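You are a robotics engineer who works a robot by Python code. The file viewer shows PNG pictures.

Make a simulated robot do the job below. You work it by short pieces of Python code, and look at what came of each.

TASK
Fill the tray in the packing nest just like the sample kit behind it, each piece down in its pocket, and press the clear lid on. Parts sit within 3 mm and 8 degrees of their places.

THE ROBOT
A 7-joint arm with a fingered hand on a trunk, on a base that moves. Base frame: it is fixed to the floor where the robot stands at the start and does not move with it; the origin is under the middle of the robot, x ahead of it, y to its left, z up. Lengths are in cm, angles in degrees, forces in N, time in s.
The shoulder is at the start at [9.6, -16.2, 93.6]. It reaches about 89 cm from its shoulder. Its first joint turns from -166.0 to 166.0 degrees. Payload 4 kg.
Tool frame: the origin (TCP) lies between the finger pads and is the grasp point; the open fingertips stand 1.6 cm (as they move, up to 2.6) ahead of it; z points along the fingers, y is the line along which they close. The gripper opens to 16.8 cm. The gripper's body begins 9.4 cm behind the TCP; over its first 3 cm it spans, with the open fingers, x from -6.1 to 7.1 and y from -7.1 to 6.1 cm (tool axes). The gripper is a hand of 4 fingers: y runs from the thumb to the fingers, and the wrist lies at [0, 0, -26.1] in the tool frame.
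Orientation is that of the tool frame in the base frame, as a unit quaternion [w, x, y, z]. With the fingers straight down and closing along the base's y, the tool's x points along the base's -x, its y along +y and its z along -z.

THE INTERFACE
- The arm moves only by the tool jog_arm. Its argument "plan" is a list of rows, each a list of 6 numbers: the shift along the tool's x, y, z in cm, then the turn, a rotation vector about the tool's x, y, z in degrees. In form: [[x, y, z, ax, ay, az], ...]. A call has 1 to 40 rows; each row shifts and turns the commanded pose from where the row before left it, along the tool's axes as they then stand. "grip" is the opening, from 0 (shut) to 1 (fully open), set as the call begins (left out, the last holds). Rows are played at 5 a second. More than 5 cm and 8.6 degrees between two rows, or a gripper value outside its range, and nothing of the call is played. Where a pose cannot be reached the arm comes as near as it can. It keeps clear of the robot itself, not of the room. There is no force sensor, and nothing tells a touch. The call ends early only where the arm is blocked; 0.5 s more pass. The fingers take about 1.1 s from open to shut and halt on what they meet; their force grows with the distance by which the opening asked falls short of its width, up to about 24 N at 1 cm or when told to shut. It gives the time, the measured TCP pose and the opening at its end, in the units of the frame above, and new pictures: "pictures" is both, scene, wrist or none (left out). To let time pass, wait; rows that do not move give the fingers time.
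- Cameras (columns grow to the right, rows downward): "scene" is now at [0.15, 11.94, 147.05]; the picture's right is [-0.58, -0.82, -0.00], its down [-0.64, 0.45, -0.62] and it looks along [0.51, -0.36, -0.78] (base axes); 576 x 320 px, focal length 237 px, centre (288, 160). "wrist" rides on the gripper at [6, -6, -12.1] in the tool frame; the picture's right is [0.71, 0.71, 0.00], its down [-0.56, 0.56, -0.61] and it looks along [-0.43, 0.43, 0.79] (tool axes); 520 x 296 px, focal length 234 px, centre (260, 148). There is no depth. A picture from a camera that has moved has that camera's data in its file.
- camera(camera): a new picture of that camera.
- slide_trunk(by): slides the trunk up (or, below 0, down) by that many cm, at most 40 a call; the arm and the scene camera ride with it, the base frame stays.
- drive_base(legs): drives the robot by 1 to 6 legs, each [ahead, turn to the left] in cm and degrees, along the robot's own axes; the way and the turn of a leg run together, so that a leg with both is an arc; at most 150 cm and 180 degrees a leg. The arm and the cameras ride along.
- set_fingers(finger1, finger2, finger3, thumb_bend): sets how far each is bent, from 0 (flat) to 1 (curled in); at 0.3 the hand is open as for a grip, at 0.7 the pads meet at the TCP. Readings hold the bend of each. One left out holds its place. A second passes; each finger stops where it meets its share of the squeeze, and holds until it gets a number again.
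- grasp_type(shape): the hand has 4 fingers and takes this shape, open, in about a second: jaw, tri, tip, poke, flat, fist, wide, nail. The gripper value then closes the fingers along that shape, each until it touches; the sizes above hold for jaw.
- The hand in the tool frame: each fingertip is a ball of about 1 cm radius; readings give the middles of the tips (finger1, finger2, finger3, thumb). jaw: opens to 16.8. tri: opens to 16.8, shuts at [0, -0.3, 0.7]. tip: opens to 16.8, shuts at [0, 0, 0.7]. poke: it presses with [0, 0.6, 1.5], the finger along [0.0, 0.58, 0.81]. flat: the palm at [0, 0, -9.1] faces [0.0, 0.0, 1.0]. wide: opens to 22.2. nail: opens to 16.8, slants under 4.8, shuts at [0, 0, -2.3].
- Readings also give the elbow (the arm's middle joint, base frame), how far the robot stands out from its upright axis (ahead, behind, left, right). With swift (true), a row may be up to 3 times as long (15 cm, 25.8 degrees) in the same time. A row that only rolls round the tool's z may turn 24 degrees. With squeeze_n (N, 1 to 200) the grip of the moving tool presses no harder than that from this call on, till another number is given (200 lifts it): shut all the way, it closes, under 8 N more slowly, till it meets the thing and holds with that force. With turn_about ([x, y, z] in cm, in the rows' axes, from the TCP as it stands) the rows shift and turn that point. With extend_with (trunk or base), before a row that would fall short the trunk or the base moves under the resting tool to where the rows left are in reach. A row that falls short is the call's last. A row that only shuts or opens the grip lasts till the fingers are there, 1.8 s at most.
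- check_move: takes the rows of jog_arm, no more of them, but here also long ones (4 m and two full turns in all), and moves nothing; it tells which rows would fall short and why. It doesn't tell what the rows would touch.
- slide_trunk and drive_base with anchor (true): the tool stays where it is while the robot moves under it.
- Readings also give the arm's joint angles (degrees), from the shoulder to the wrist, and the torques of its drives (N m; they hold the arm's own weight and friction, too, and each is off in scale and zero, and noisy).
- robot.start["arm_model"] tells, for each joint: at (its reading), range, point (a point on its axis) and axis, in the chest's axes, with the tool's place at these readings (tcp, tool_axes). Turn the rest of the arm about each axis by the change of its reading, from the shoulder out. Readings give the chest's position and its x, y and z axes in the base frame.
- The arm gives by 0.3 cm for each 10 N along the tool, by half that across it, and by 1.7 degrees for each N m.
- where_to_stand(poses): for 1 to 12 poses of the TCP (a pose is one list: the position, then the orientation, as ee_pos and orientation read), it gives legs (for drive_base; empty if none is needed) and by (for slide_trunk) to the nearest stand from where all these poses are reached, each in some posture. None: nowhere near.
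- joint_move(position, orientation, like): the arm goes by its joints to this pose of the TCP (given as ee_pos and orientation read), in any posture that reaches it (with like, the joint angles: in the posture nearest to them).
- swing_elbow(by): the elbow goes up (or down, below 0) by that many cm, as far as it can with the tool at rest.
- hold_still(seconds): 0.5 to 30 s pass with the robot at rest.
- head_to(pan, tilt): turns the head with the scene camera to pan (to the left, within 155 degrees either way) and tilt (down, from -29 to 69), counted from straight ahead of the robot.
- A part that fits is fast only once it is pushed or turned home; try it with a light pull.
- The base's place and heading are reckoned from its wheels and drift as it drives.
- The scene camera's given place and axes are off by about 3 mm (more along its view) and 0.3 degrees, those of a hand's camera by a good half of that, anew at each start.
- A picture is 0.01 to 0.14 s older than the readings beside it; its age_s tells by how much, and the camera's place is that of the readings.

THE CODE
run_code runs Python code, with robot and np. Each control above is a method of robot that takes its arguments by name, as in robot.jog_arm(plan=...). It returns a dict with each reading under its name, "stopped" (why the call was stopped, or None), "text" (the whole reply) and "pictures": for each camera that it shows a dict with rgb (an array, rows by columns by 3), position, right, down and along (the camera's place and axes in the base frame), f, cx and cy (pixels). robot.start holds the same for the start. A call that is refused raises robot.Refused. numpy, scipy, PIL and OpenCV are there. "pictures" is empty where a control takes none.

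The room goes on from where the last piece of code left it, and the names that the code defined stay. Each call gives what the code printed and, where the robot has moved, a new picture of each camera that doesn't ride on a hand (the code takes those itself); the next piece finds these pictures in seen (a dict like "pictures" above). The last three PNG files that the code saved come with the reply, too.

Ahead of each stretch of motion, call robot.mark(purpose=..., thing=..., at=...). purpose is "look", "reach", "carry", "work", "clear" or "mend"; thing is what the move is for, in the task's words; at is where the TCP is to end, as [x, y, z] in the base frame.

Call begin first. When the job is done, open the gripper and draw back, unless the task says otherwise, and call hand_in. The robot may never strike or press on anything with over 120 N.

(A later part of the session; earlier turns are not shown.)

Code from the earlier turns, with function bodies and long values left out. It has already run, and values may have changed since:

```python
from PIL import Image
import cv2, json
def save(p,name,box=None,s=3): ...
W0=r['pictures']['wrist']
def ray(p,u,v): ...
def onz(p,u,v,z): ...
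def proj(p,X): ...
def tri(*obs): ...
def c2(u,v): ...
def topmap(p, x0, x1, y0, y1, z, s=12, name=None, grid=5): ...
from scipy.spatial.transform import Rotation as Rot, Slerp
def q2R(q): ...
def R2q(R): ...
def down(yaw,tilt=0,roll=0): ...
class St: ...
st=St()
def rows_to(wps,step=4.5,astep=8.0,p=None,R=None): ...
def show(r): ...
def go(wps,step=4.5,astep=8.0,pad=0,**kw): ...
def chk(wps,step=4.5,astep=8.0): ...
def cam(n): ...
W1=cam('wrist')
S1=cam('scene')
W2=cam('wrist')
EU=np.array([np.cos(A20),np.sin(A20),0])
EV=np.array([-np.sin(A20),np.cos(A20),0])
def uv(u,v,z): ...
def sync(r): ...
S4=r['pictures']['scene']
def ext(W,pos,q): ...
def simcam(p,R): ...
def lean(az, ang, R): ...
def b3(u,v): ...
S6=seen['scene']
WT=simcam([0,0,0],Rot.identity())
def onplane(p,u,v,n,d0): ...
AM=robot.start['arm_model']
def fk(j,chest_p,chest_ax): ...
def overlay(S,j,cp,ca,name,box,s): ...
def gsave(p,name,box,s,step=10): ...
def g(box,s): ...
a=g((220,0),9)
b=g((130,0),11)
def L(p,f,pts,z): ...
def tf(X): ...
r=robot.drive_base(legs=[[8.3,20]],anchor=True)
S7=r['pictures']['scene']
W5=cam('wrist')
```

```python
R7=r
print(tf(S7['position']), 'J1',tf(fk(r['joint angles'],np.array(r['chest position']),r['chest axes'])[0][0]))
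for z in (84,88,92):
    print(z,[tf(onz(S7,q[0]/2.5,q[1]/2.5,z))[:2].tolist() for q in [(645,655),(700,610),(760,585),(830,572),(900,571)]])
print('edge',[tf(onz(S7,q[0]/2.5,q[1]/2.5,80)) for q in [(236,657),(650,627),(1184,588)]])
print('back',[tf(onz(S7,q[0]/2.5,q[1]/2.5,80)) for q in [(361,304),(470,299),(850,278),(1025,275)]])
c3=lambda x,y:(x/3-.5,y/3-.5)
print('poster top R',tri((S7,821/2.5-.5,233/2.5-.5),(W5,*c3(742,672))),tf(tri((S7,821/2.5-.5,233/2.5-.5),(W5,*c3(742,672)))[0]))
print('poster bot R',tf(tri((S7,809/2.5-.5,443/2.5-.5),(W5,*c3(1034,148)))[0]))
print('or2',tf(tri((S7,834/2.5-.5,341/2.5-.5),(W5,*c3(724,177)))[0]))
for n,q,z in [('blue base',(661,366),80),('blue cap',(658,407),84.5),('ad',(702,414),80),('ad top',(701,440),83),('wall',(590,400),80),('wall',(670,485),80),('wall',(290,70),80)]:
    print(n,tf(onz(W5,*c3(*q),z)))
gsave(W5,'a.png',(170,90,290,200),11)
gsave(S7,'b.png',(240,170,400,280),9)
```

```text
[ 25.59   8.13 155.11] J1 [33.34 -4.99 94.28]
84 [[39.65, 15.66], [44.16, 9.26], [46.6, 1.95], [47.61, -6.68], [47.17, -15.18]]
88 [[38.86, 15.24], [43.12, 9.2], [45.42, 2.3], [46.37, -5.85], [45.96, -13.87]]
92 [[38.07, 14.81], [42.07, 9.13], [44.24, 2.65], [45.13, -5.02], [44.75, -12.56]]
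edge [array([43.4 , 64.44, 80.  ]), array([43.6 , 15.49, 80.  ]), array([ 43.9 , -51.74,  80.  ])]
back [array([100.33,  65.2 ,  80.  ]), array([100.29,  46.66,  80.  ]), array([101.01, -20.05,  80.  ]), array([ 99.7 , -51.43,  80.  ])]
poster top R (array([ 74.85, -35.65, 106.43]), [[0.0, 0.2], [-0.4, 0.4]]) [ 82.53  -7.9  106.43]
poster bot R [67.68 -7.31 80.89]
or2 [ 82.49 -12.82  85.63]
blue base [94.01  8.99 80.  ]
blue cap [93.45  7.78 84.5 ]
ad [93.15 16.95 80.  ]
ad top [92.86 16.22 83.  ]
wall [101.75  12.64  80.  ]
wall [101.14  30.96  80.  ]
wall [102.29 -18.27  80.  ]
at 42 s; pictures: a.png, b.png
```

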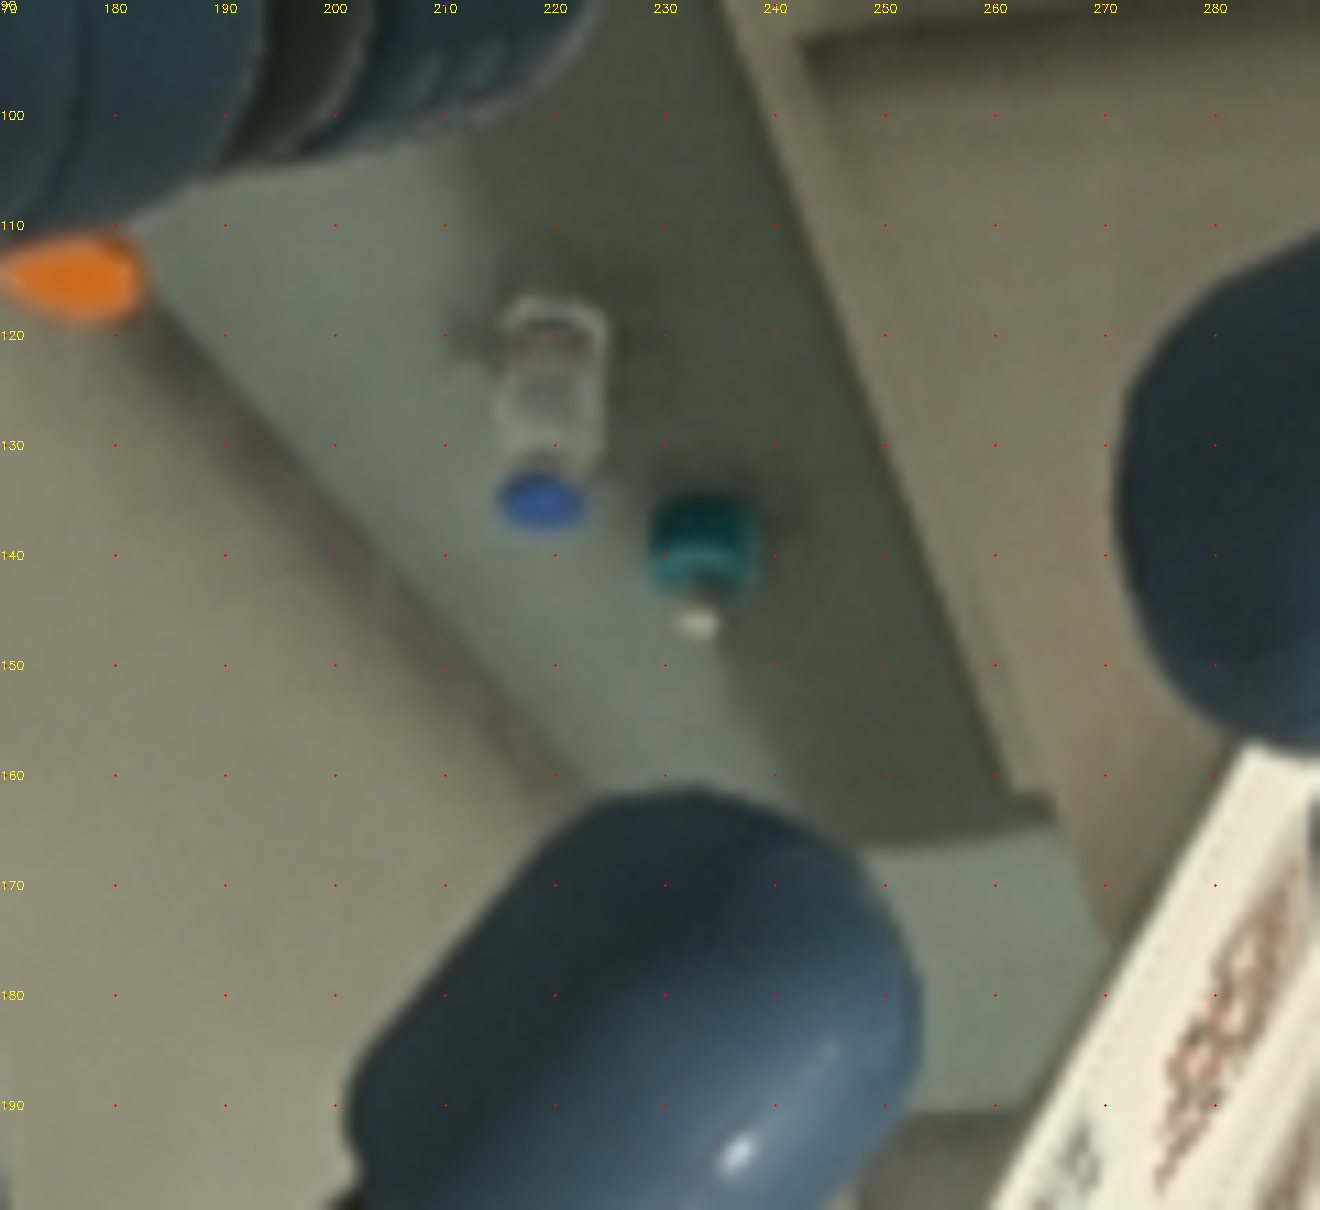

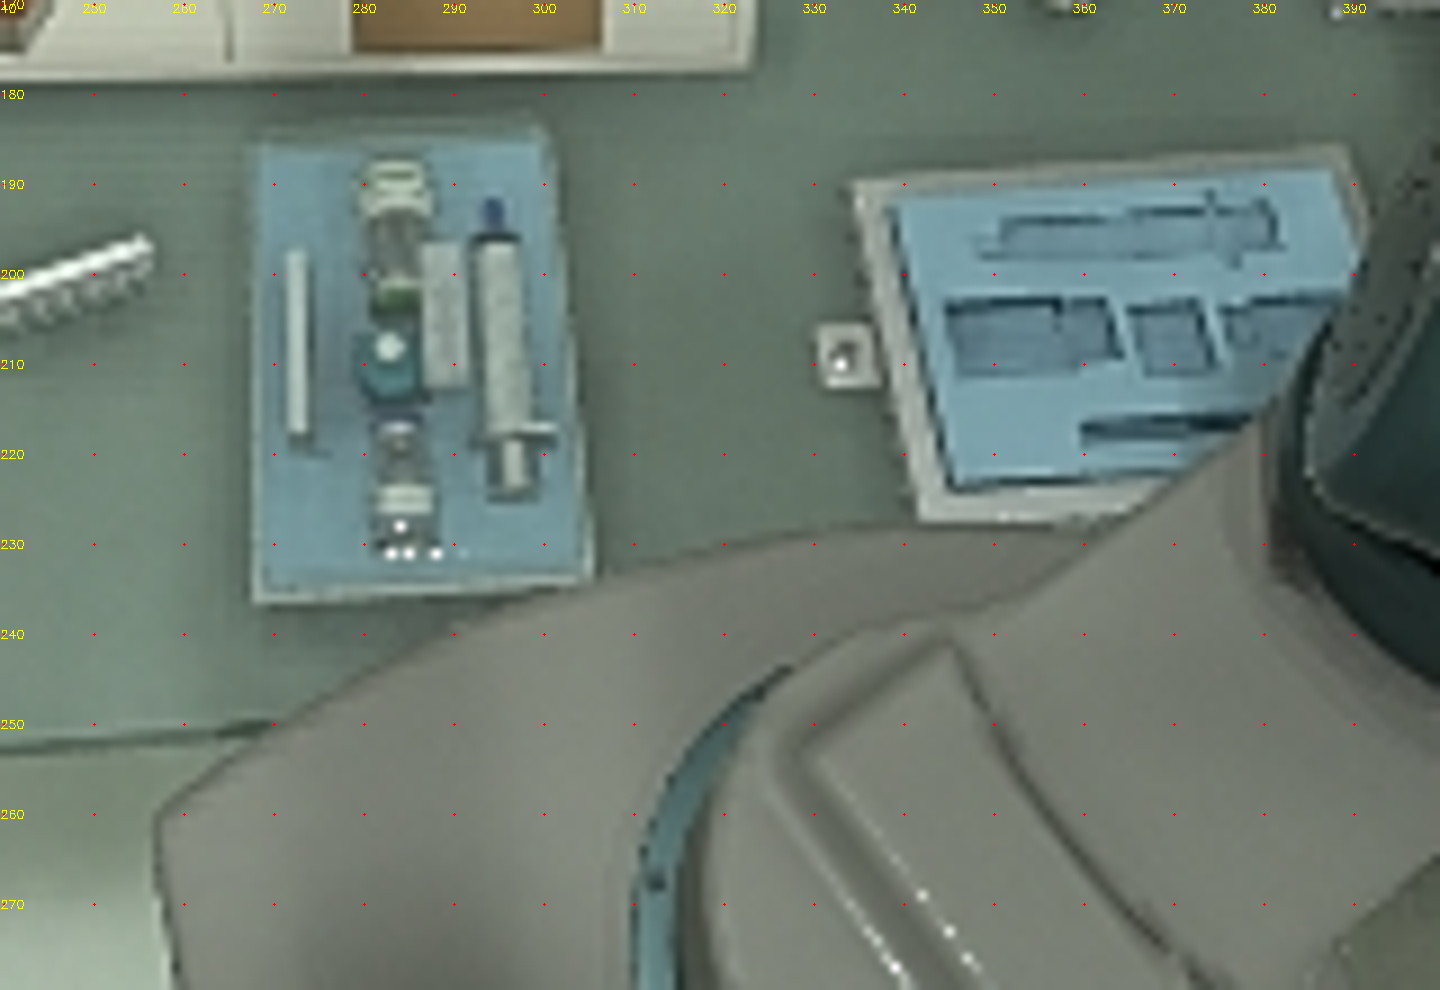

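```python
from scipy.optimize import least_squares
def ik(P,R,j0,j1=None,r=None):
    r=r or st.last; cp=np.array(r['chest position']); ca=r['chest axes']; Rm=R.as_matrix()
    def f(j):
        pts,_,Rt=fk(j,cp,ca)
        e=[*(pts[-1]-P),*(Rot.from_matrix(Rt@Rm.T).as_rotvec()*20)]
        return np.array(e+([(j[0]-j1)*0.1] if j1 is not None else list((j-np.array(j0))*0.001)))
    lo,hi=np.array(AM['range']).T
    s=least_squares(f,np.clip(j0,lo+.1,hi-.1),bounds=(lo,hi)); return s.x,np.linalg.norm(s.fun[:6])
def poster_clear(j,r=None):
    r=r or st.last
    pts,axs,_=fk(j,np.array(r['chest position']),r['chest axes'])
    E=np.array([uv(82.5+2.2*t,-7.9+41.3*t,106.5) for t in np.linspace(0,1,84)])
    a=axs[4]; l=axs[3]; fdir=np.cross(a,l); fdir*=np.sign(fdir@(pts[4]-pts[3]))
    # forearm box in J5 frame, J5 yoke, J6 housing
    d=E-pts[4]; x=d@fdir; y=d@l; z=d@a   # z = down along J5 axis
    box=np.sqrt(np.maximum(0,x-4)**2+np.maximum(0,-x-22)**2+np.maximum(0,abs(y)-4.2)**2+np.maximum(0,abs(z)-5.5)**2).min()
    return round(box,1),round(np.linalg.norm(E-pts[5],axis=1).min()-5.5,1),round(np.degrees(np.arcsin(-fdir[2])),1)
for n,P in [('adapter',uv(93.2,17,81.9)),('blue',uv(93.8,8.8,83.2))]:
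    for j1 in (-20,-10,0,10,20,30,40):
        j,e=ik(P,down(25),[j1,-j1,40,70,0,60,-120],j1); print(n,j.round(),round(e,2),poster_clear(j))
overlay(S7,r['joint angles'],r['chest position'],r['chest axes'],'a.png',(340,0,576,150),6)
```

```text
adapter [ -20.   15.   53.   76.    0.   51. -119.] 0.0 (np.float64(0.9), np.float64(4.0), np.float64(39.0))
adapter [ -10.    1.   52.   78.    0.   50. -115.] 0.0 (np.float64(1.0), np.float64(4.0), np.float64(39.8))
adapter [  -0.  -12.   53.   77.    0.   51. -112.] 0.0 (np.float64(0.9), np.float64(4.0), np.float64(39.3))
adapter [  10.  -25.   55.   73.   -0.   53. -108.] 0.0 (np.float64(0.7), np.float64(4.0), np.float64(37.4))
adapter [  20.  -38.   58.   66.   -0.   56. -106.] 0.0 (np.float64(0.5), np.float64(4.0), np.float64(34.1))
adapter [  30.  -51.   64.   55.   -0.   61. -103.] 0.0 (np.float64(0.0), np.float64(4.0), np.float64(28.8))
adapter [  40.  -62.   73.   36.   -0.   70. -102.] 0.0 (np.float64(0.0), np.float64(4.0), np.float64(19.7))
blue [ -20.   25.   49.   80.    0.   51. -129.] 0.0 (np.float64(2.9), np.float64(5.3), np.float64(39.5))
blue [ -10.   11.   47.   84.    0.   49. -125.] 0.0 (np.float64(2.9), np.float64(5.3), np.float64(41.1))
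blue [   0.   -2.   47.   85.    0.   49. -122.] 0.0 (np.float64(2.9), np.float64(5.3), np.float64(41.5))
blue [  10.  -16.   48.   83.    0.   49. -118.] 0.0 (np.float64(2.8), np.float64(5.3), np.float64(40.7))
blue [  20.  -29.   50.   79.    0.   51. -115.] 0.0 (np.float64(2.5), np.float64(5.3), np.float64(38.7))
blue [  30.  -42.   54.   72.    0.   55. -112.] 0.0 (np.float64(2.2), np.float64(5.3), np.float64(35.4))
blue [  40.  -54.   59.   62.   -0.   60. -110.] 0.0 (np.float64(1.7), np.float64(5.3), np.float64(30.5))
[[ 29.6 -16.1  94.3]
 [ 32.5 -32.4 102.3]
 [ 32.5 -32.4 110.3]
 [ 39.9 -41.6 134. ]
 [ 52.9 -57.8 128.8]
 [ 60.1 -56.4 127.2]
 [ 61.7 -53.9 120.9]
 [ 65.8 -47.  103.6]]
at 42 s; pictures: a.png
```

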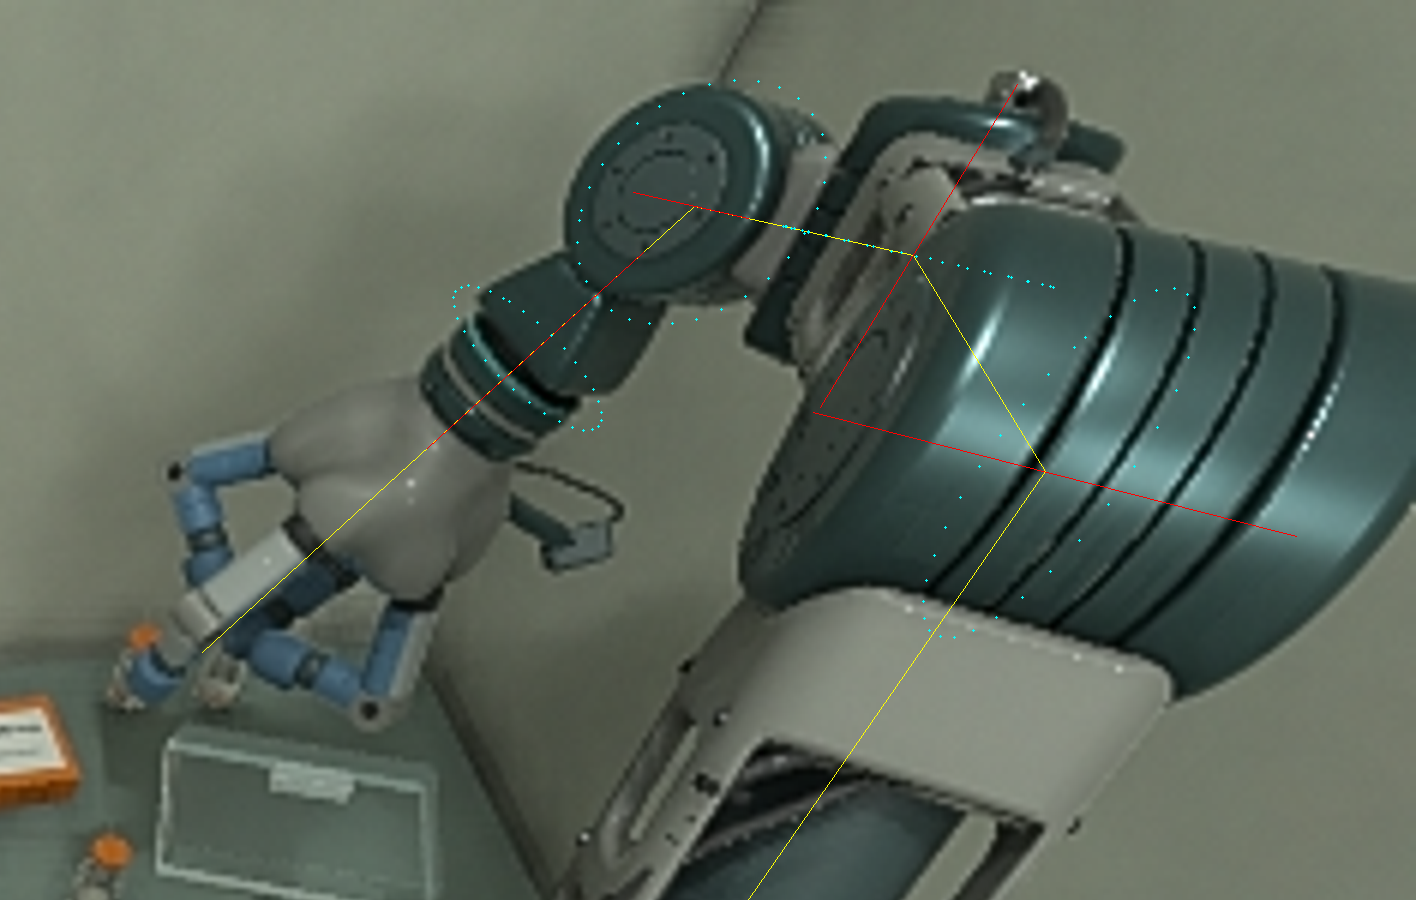

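```python
sync(R7)
Rv=down(25)
T=[(uv(90,-19,98),lean(58,6,down(22))),(uv(92.5,-10,94),Rv),(uv(92.8,9,91),Rv)]
chk(T)
robot.mark(purpose='reach',thing='adapter',at=uv(93.2,17,83).round(1).tolist())
r=go(T[:2],step=4)
W6=cam('wrist'); R6=r; print(poster_clear(r['joint angles']))
save(W6,'a.png',None,3)
```

```text
12 every row is in reach
fingertips at the last pose, as now bent (base frame): [[88.4, -24.2, 93.6], [88.5, -19.4, 90.3], [92.3, -22.4, 93.6], [92.2, -27.2, 90.3]]
t 43.6 pos [83.4, -40.9, 94.08] dpos [-0.1   0.13  0.08] drot [ 0.1  0.  -0. ] gap 4.31 stopped None
  joints [49.9, -45.6, 37.3, 77.3, 0.0, 65.4, -128.0] tq [-0.07, -0.57, -19.85, -6.03, 0.05, -0.08, -0.04] tips [[2.12, -0.01, -2.66], [-0.04, 4.28, 0.73], [-2.11, -0.05, -2.63], [-0.02, -4.28, 0.59]] bend [0.73, 0.54, 0.73, 0.54]
(np.float64(10.9), np.float64(11.5), np.float64(24.6))
at 44 s; pictures: scene, a.png
```

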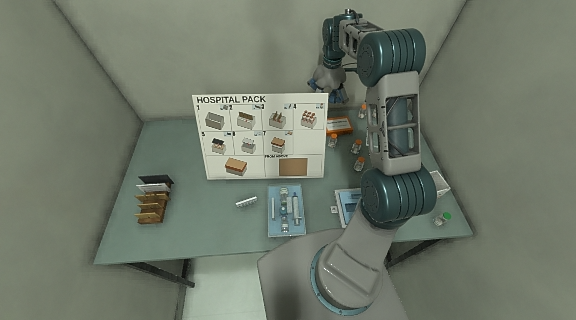

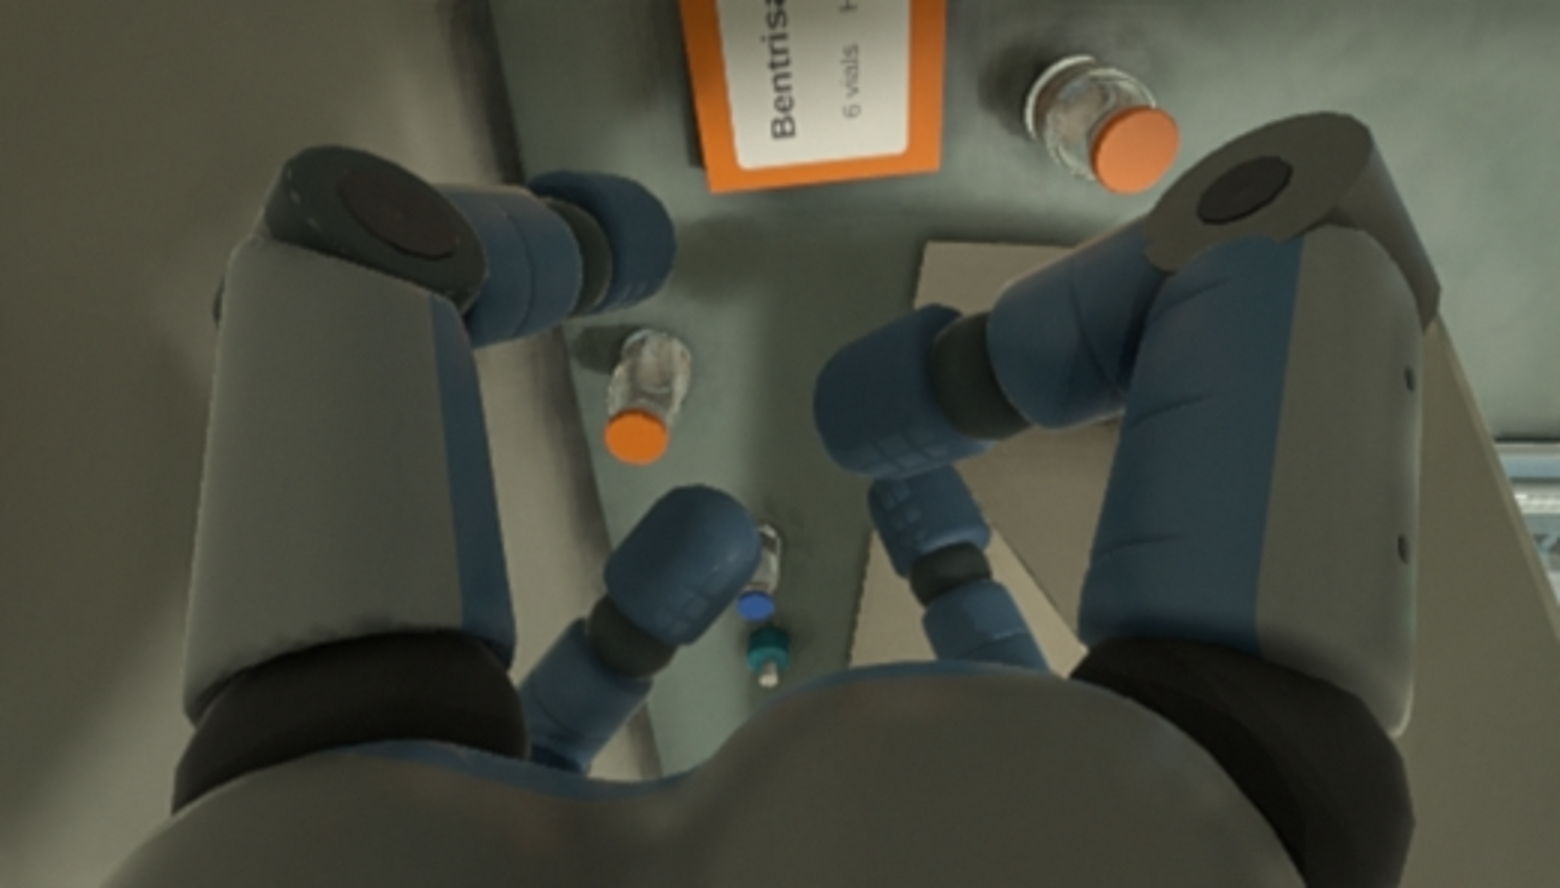

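```python
print('edge',[tf(onz(W6,*c3(*q),80)) for q in [(498,60),(607,530),(660,770)]])
print('blue cap',tf(tri((W6,*c3(757,606)),(W5,*c3(658,407)))[0]),'or2',tf(tri((W6,*c3(1137,150)),(W5,*c3(724,177)),(S7,834/2.5-.5,341/2.5-.5))[0]))
r=go([(uv(92.9,10,91),Rv)],step=3.5)
W7=cam('wrist'); R7b=r; print(poster_clear(r['joint angles']))
save(W7,'a.png',None,3); gsave(W7,'b.png',(215,30,305,170),9); gsave(W6,'c.png',(230,165,280,240),14)
```

```text
edge [array([101.62, -14.17,  80.  ]), array([101.39,   7.57,  80.  ]), array([101.31,  32.38,  80.  ])]
blue cap [93.51  8.08 84.44] or2 [ 82.42 -12.83  85.7 ]
t 45.2 pos [90.98, -22.51, 91.05] dpos [ 0.26 -0.13  0.05] drot [-0.   0.1 -0.2] gap 4.31 stopped None
  joints [31.7, -45.8, 45.8, 68.6, 0.2, 65.7, -109.7] tq [-0.27, -0.74, -21.33, -6.1, -0.1, -0.05, 0.04] tips [[2.12, -0.01, -2.66], [-0.04, 4.28, 0.73], [-2.11, -0.05, -2.63], [-0.02, -4.28, 0.59]] bend [0.73, 0.54, 0.73, 0.54]
(np.float64(7.7), np.float64(8.9), np.float64(24.4))
at 45 s; pictures: scene, a.png, b.png, c.png
```

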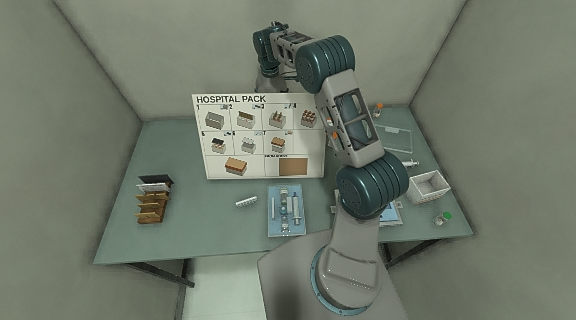

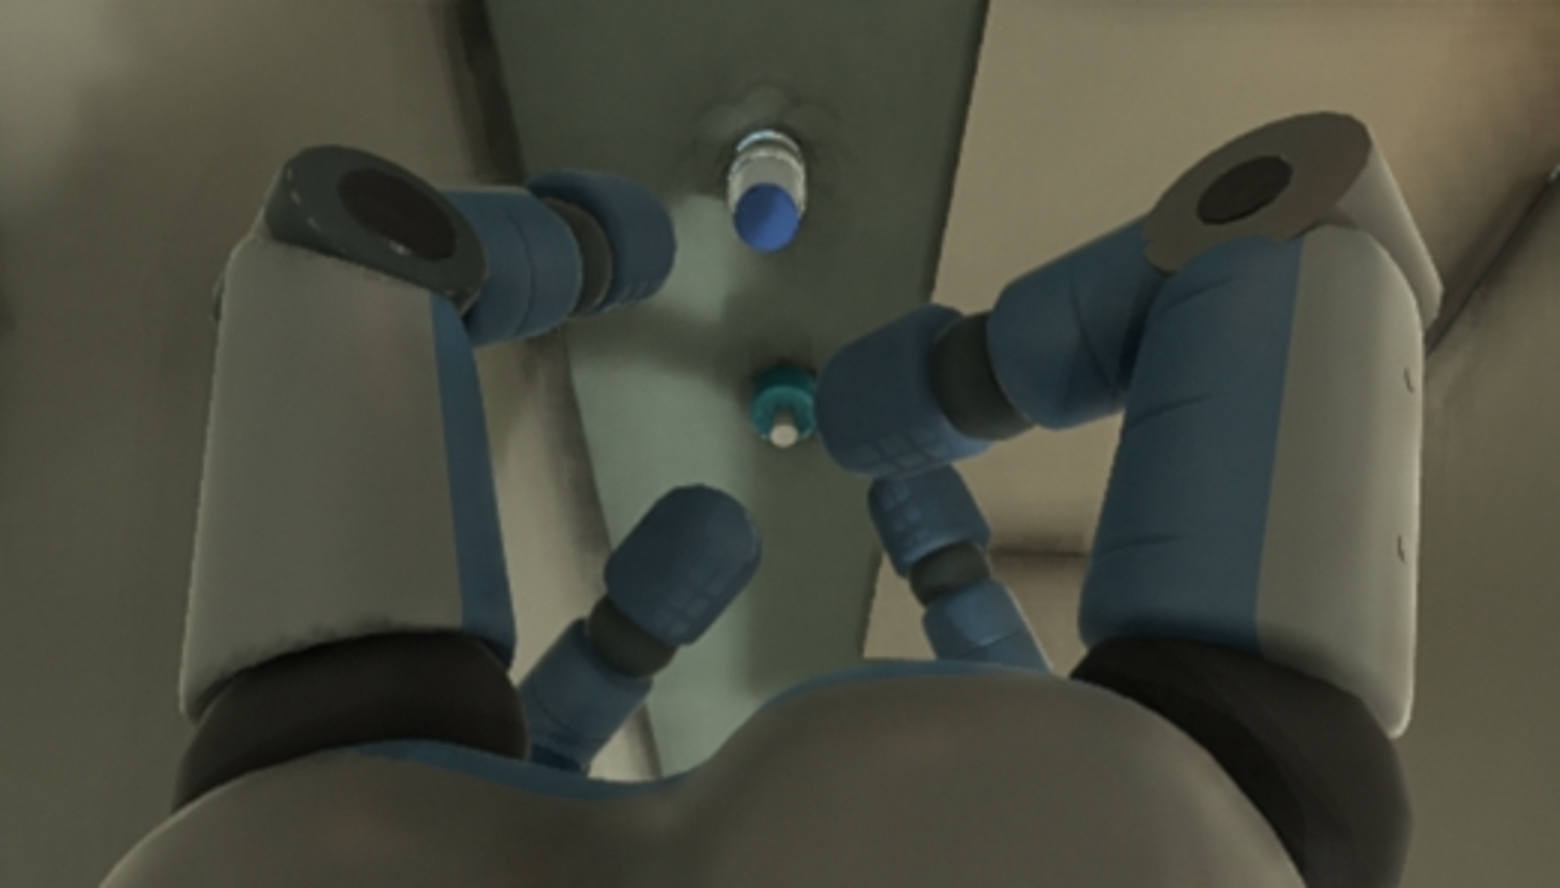

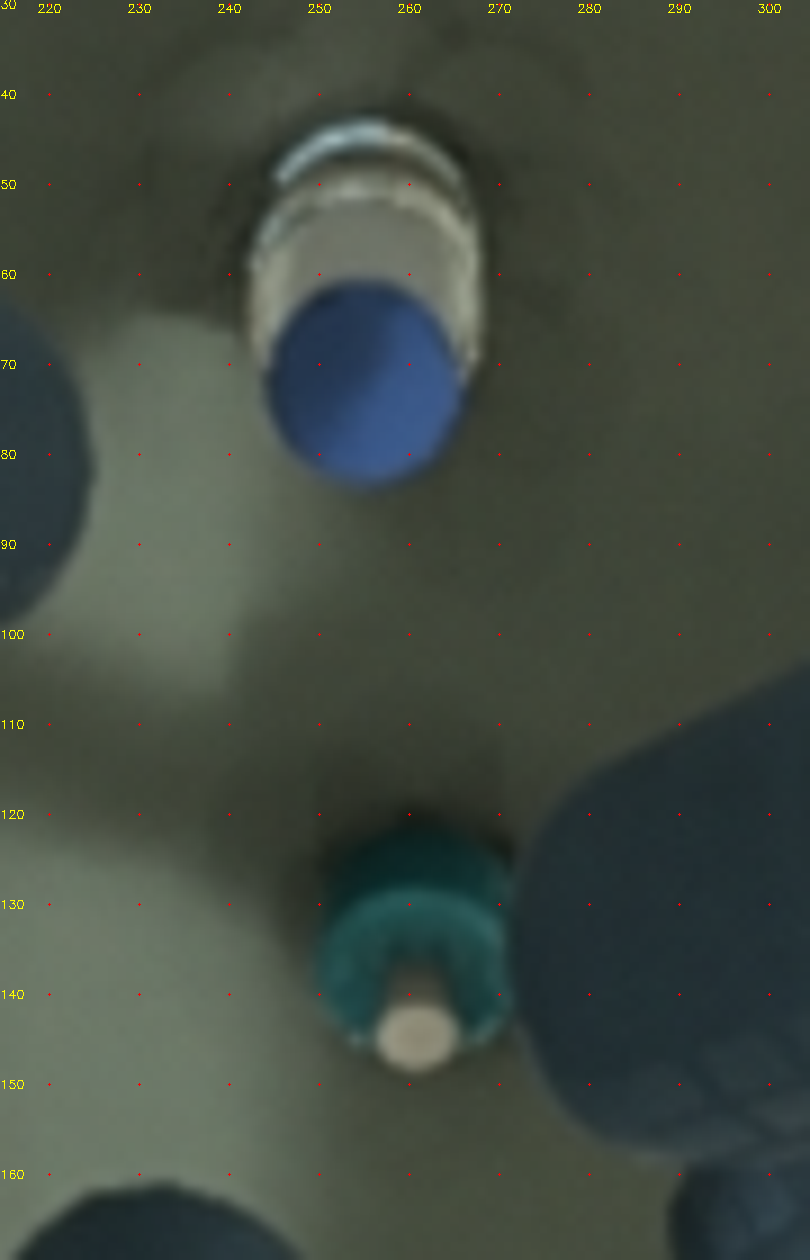

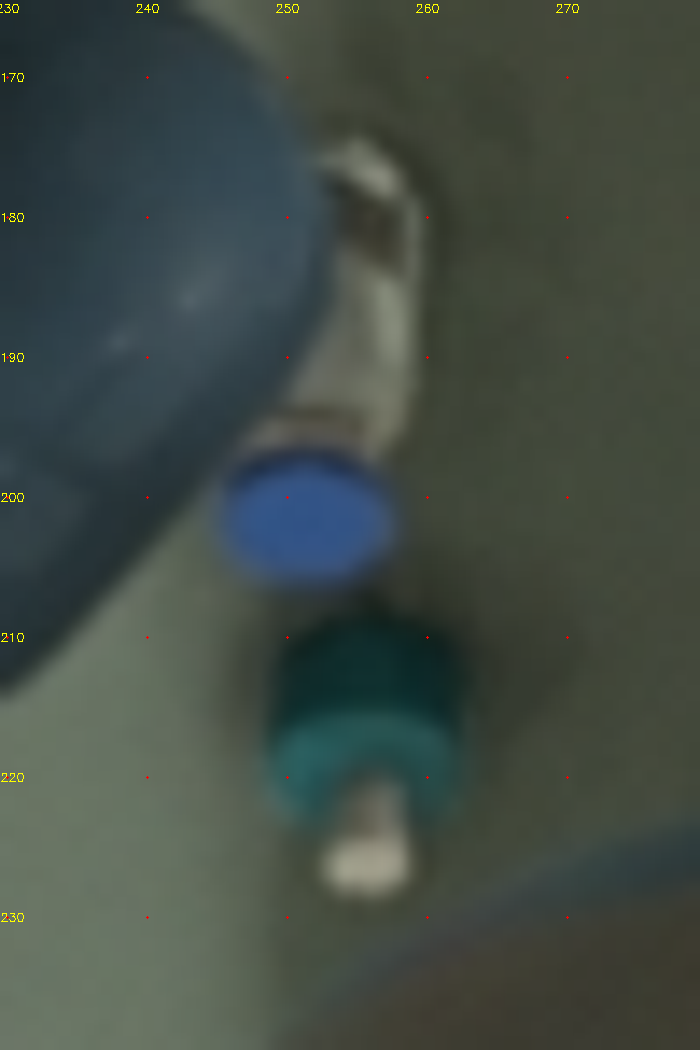

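```python
def T3(*o):
    X,e=tri(*o); print(tf(X),e); return X
bc=T3((W7,255,72.5),(W6,251.5,202.0),(W5,218.8,135.3))
T3((W7,255,72.5),(W6,251.5,202.0))
at=T3((W7,260.9,144.8),(W6,255.6,226.3),(W5,232.9,146.1))
T3((W7,260.9,144.8),(W6,255.6,226.3))
T3((W7,260.6,128.2),(W6,255.7,215.3));T3((W7,260.6,121),(W6,255.7,208.5));T3((W7,255,42.7),(W6,254,174.2))
def sz(p,X,px): return px*((X-p['position'])@p['along'])/p['f']
print('cap',sz(W7,bc,22),'body',sz(W7,bc-[0,0,2],25.7),'skirt',sz(W7,at-[0,0,1.4],21.6),'stub',sz(W7,at,9))
print(tf(onz(W7,260.6,121,80)),tf(onz(W7,255,42.7,80)))
for j1 in (20,25,30):
  for ln in (0,3,5):
    j,e=ik(uv(92.9,16.5,83.0),lean(160,ln,Rv),[j1,-j1,40,70,0,60,-120],j1); print(j1,ln,j.round(),round(e,2),poster_clear(j))
```

```text
[93.56  8.13 84.46] [[0.5, 0.3], [-0.4, -1.0], [0.1, 0.5]]
[93.55  8.   84.74] [[0.6, 0.0], [-0.3, -0.0]]
[93.11 16.77 82.75] [[0.4, 0.2], [-0.2, -0.5], [0.0, 0.3]]
[93.1  16.58 82.96] [[0.4, 0.0], [-0.3, -0.0]]
[93.11 15.28 81.69] [[0.6, 0.0], [-0.4, -0.0]]
[93.12 15.17 80.35] [[0.5, 0.0], [-0.3, -0.0]]
[93.43  6.83 80.35] [[2.4, 0.0], [-1.5, -0.0]]
cap 1.7880761367521376 body 2.2623938444444454 skirt 2.4708441230769242 stub 0.9869637692307693
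[93.17 15.38 80.  ] [93.66  6.91 80.  ]
20 0 [  20.  -38.   55.   69.    0.   56. -106.] 0.0 (np.float64(1.1), np.float64(3.9), np.float64(33.9))
20 3 [  20.  -37.   58.   63.   -3.   61. -104.] 0.0 (np.float64(1.7), np.float64(5.3), np.float64(31.2))
20 5 [  20.  -36.   61.   59.   -5.   65. -103.] 0.0 (np.float64(2.0), np.float64(6.1), np.float64(29.2))
25 0 [  25.  -44.   57.   64.    0.   58. -105.] 0.0 (np.float64(0.9), np.float64(3.9), np.float64(31.8))
25 3 [  25.  -43.   61.   58.   -3.   64. -103.] 0.0 (np.float64(1.5), np.float64(5.3), np.float64(28.8))
25 5 [  25.  -42.   63.   53.   -6.   68. -101.] 0.0 (np.float64(1.7), np.float64(6.1), np.float64(26.5))
30 0 [  30.  -50.   60.   59.    0.   61. -103.] 0.0 (np.float64(0.7), np.float64(3.9), np.float64(29.1))
30 3 [  30.  -49.   64.   52.   -4.   67. -101.] 0.0 (np.float64(1.1), np.float64(5.3), np.float64(25.7))
30 5 [ 30. -48.  67.  46.  -8.  71. -99.] 0.0 (np.float64(1.2), np.float64(6.1), np.float64(23.0))
at 45 s; pictures: none, as the robot has not moved
```

```python
def fore_local(S,j,cp,ca,pix,ys):
    pts,axs,_=fk(j,np.array(cp),ca); a=axs[4]; l=axs[3]; f=np.cross(a,l); f*=np.sign(f@(pts[4]-pts[3]))
    for y in ys:
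        out=[]
        for q in pix:
            X=onplane(S,*q,l,pts[4]@l+y)-pts[4]; out.append((round(X@f,1),round(X@a,1)))
        print(y,[(float(a_),float(b_)) for a_,b_ in out])
h=g((320,0),5)
fore_local(S4,[122.4,-123.5,23.6,66.3,21.3,89.8,-44.9],[15.88,-12.44,106.91],[[0.8737,-0.4864,0],[0.4864,0.8737,0],[0,0,1]],[h(*q) for q in [(388,295),(440,375),(490,450),(550,540),(620,595),(320,275),(360,290)]],(3.0,3.5))
h=g((250,10),8)
fore_local(S1,[60.7,-52.1,7.2,105.9,0,67.2,-98.7],[-0.1,-0.03,101.55],np.eye(3),[h(*q) for q in [(322,425),(380,462),(440,500),(500,522),(545,528),(265,465)]],(3.0,3.5))
S8=seen['scene']; print(tf(onz(S8,192.4,95,106.45)),tf(onz(S7,821/2.5-.5,233/2.5-.5,106.45)))
save(S8,'a.png',(220,10,380,130),8)
```

```text
3.0 [(-3.3, 2.7), (-6.6, 3.2), (-9.5, 3.7), (-12.8, 4.1), (-15.4, 3.7), (0.1, 4.0), (-2.0, 3.3)]
3.5 [(-3.8, 2.3), (-7.1, 2.8), (-9.9, 3.2), (-13.1, 3.7), (-15.7, 3.2), (-0.5, 3.6), (-2.6, 2.9)]
3.0 [(-3.7, 2.6), (-6.8, 3.3), (-9.8, 3.9), (-12.6, 4.1), (-14.5, 4.1), (0.7, 3.9)]
3.5 [(-4.8, 2.4), (-7.9, 3.1), (-10.8, 3.7), (-13.5, 3.9), (-15.4, 3.8), (-0.6, 3.7)]
[ 84.11  33.39 106.45] [ 82.6   -7.92 106.45]
at 45 s; pictures: a.png
```

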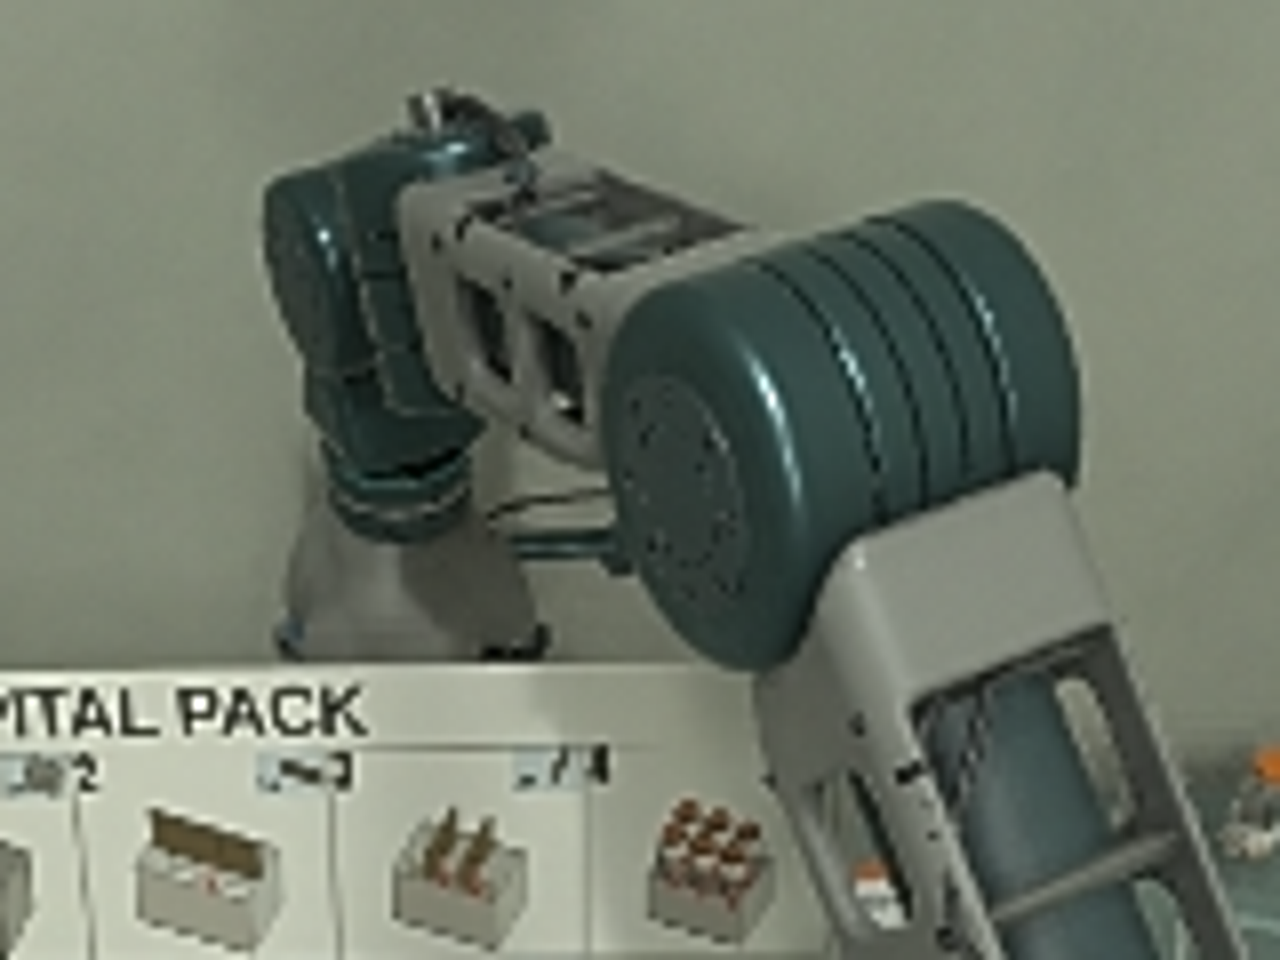

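```python
Ra=lean(160,2,Rv)
PIN=np.array([0,0,0.66])
def tcp_for(C,R): return np.array(C)-R.apply(PIN)
Ca=uv(93.1,16.55,81.35)
r=go([(tcp_for(Ca+[0,0,6.5],Ra)-EV*1.5,Ra),(tcp_for(Ca+[0,0,3],Ra),Ra)],step=2.5,squeeze_n=8)
W8=cam('wrist'); R8=r; print(poster_clear(r['joint angles']))
j,e=ik(tcp_for(Ca,Ra),Ra,r['joint angles']); print(j.round(),poster_clear(j))
gsave(W8,'a.png',(190,30,330,170),8); save(seen['scene'],'b.png',(220,10,380,130),7); save(cam('scene'),'b.png',(220,10,380,130),7)
print(proj(W8,at),proj(W8,uv(93.1,16.55,82.85)))
```

```text
t 46.6 pos [93.29, -16.42, 85.24] dpos [ 0.12 -0.12  0.23] drot [-0.1  0.  -0.2] gap 4.31 stopped None
  joints [22.5, -40.1, 56.7, 61.1, -2.1, 63.8, -104.0] tq [-0.58, -0.14, -22.05, -6.29, -0.04, -0.04, 0.03] tips [[2.12, -0.01, -2.66], [-0.04, 4.28, 0.73], [-2.11, -0.05, -2.63], [-0.02, -4.28, 0.59]] bend [0.73, 0.54, 0.73, 0.54]
(np.float64(3.1), np.float64(5.9), np.float64(27.8))
[  23.  -40.   60.   61.   -2.   60. -104.] (np.float64(0.8), np.float64(4.8), np.float64(31.5))
[262.16218492 121.07832183] [262.37589393 119.19222437]
at 47 s; pictures: scene, a.png, b.png
```

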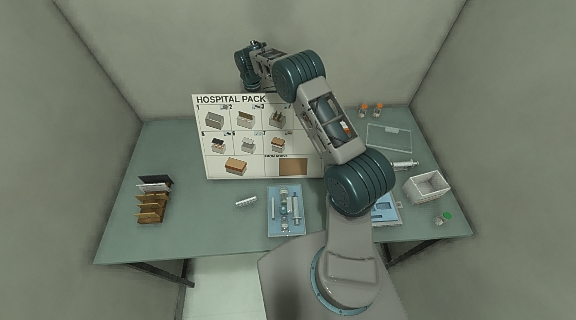

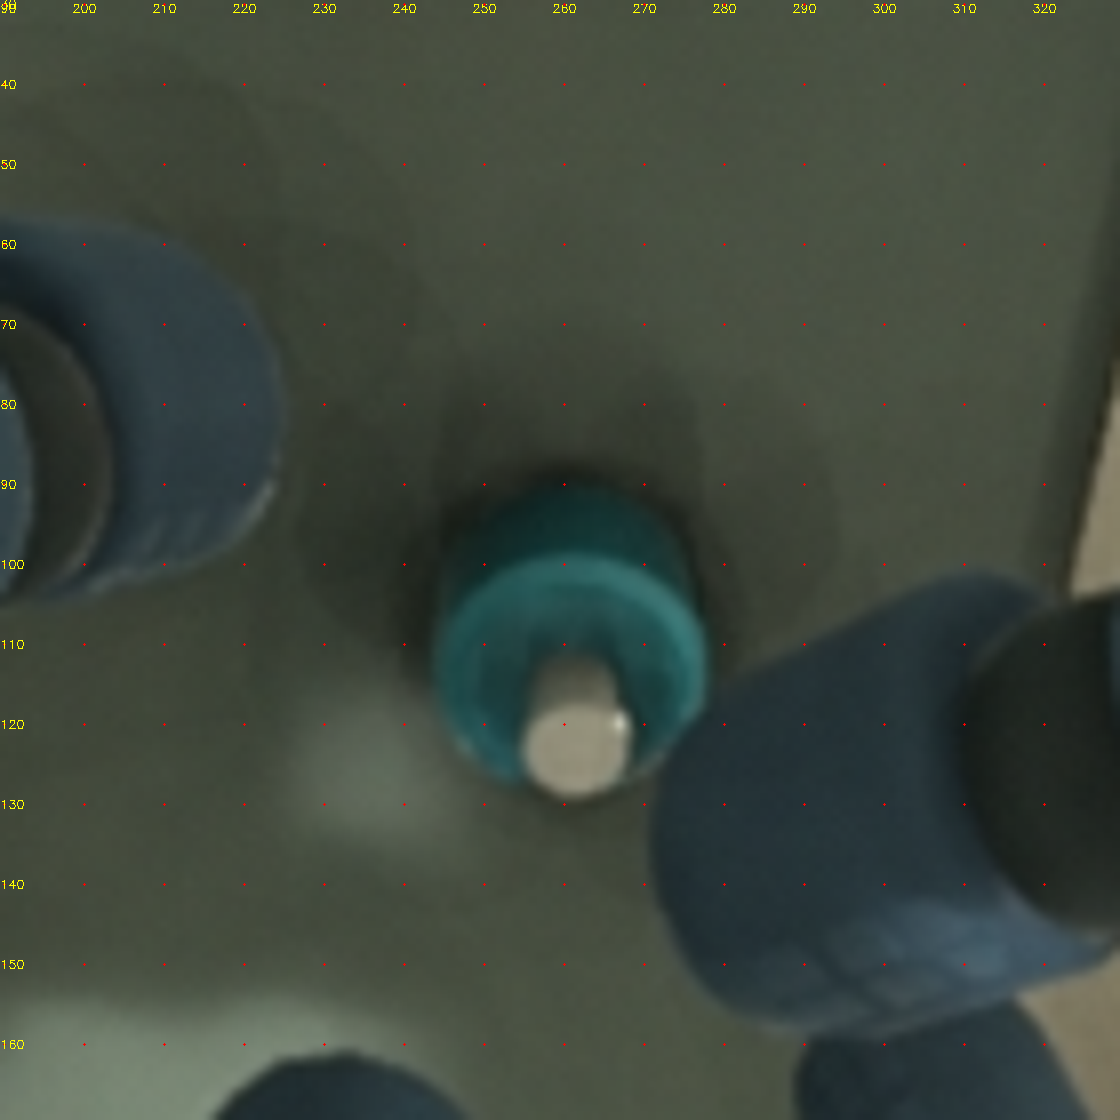

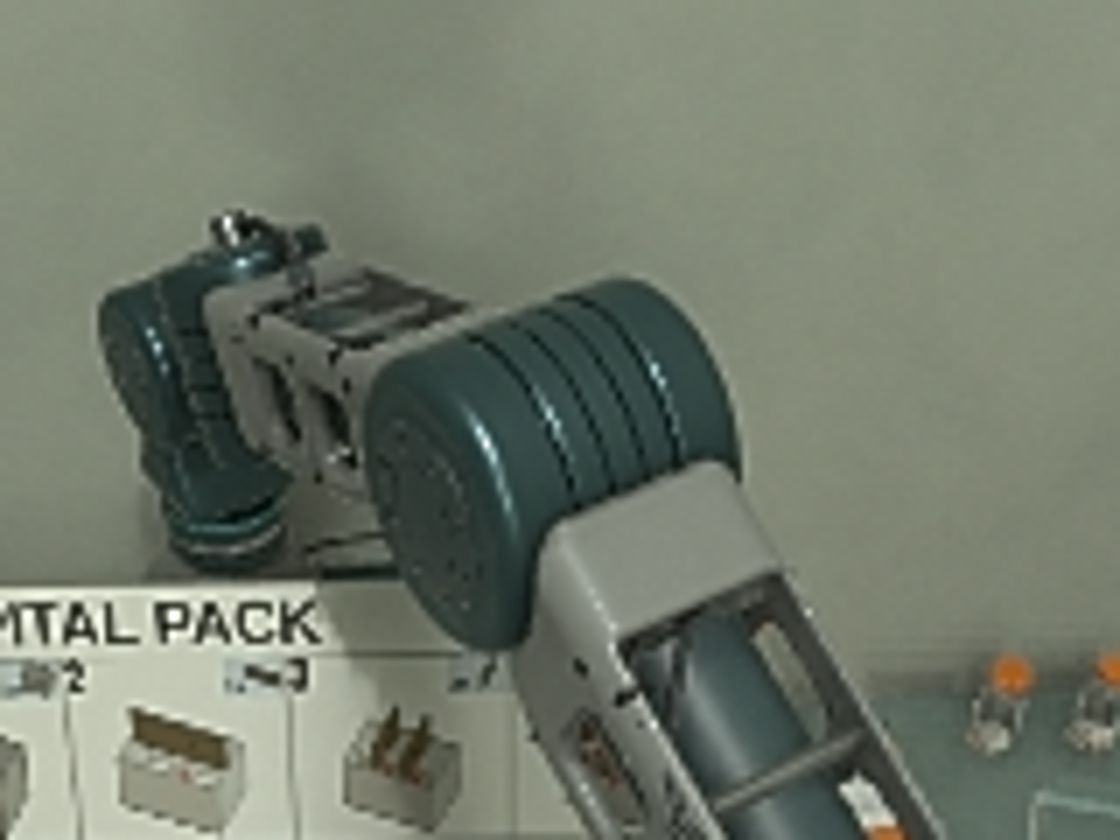

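```python
T3((W8,261.5,123.3),(W7,260.9,144.8),(W6,255.6,226.3),(W5,232.9,146.1))
T3((W8,261.5,123.3),(W6,255.6,226.3))
T3((W8,260.7,98.5),(W6,255.7,215.3));T3((W8,260.5,89),(W6,255.7,208.5))
for z in (81.4,81.6): print(tf(onz(W8,260.7,98.5,z)),tf(onz(W8,243.8,113,z)),tf(onz(W8,277.6,113,z)))
print(tf(onz(W8,260.5,89,80)),tf(onz(W8,261.5,123.3,82.9)))
print(ext(W8,R8['ee_pos'],R8['orientation']))
for t in R8['fingertips']: print(proj(simcam([0,0,0],Rot.identity()),t).round(1))
im=W8['rgb'].copy(); im=np.array(Image.fromarray(im).resize((1560,888),Image.BICUBIC))
for t in R8['fingertips']:
    c=(proj(WT,t)+.5)*3; d=(np.array(t)-WT['position'])@WT['along']; cv2.circle(im,tuple(c.astype(int).tolist()),int(3*234*1.0/d),(255,255,0),1)
Image.fromarray(im).crop((450,100,1100,700)).resize((1300,1200),Image.BICUBIC).save('a.png')
```

```text
[93.14 16.93 82.65] [[0.3, -1.0], [0.1, 0.8], [-0.4, -0.5], [0.1, 0.2]]
[93.11 17.   82.68] [[0.6, 0.0], [-0.3, -0.0]]
[93.11 15.65 81.42] [[0.8, 0.1], [-0.4, -0.0]]
[93.1  15.48 80.12] [[0.5, 0.0], [-0.2, -0.0]]
[93.17 15.65 81.4 ] [94.47 16.84 81.4 ] [91.86 16.89 81.4 ]
[93.18 15.55 81.6 ] [94.46 16.72 81.6 ] [91.89 16.78 81.6 ]
[93.14 15.52 80.  ] [93.16 16.86 82.9 ]
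(array([  6.026418  ,  -6.07799281, -12.01012862]), [array([0.70732624, 0.70678814, 0.00274738]), array([-0.5561697 ,  0.55900287, -0.61508804]), array([-0.43624501,  0.43354276,  0.78850533])])
[289.4 144.1]
[300.5 166.2]
[232.8 184.8]
[206.   88.2]
at 47 s; pictures: a.png
```

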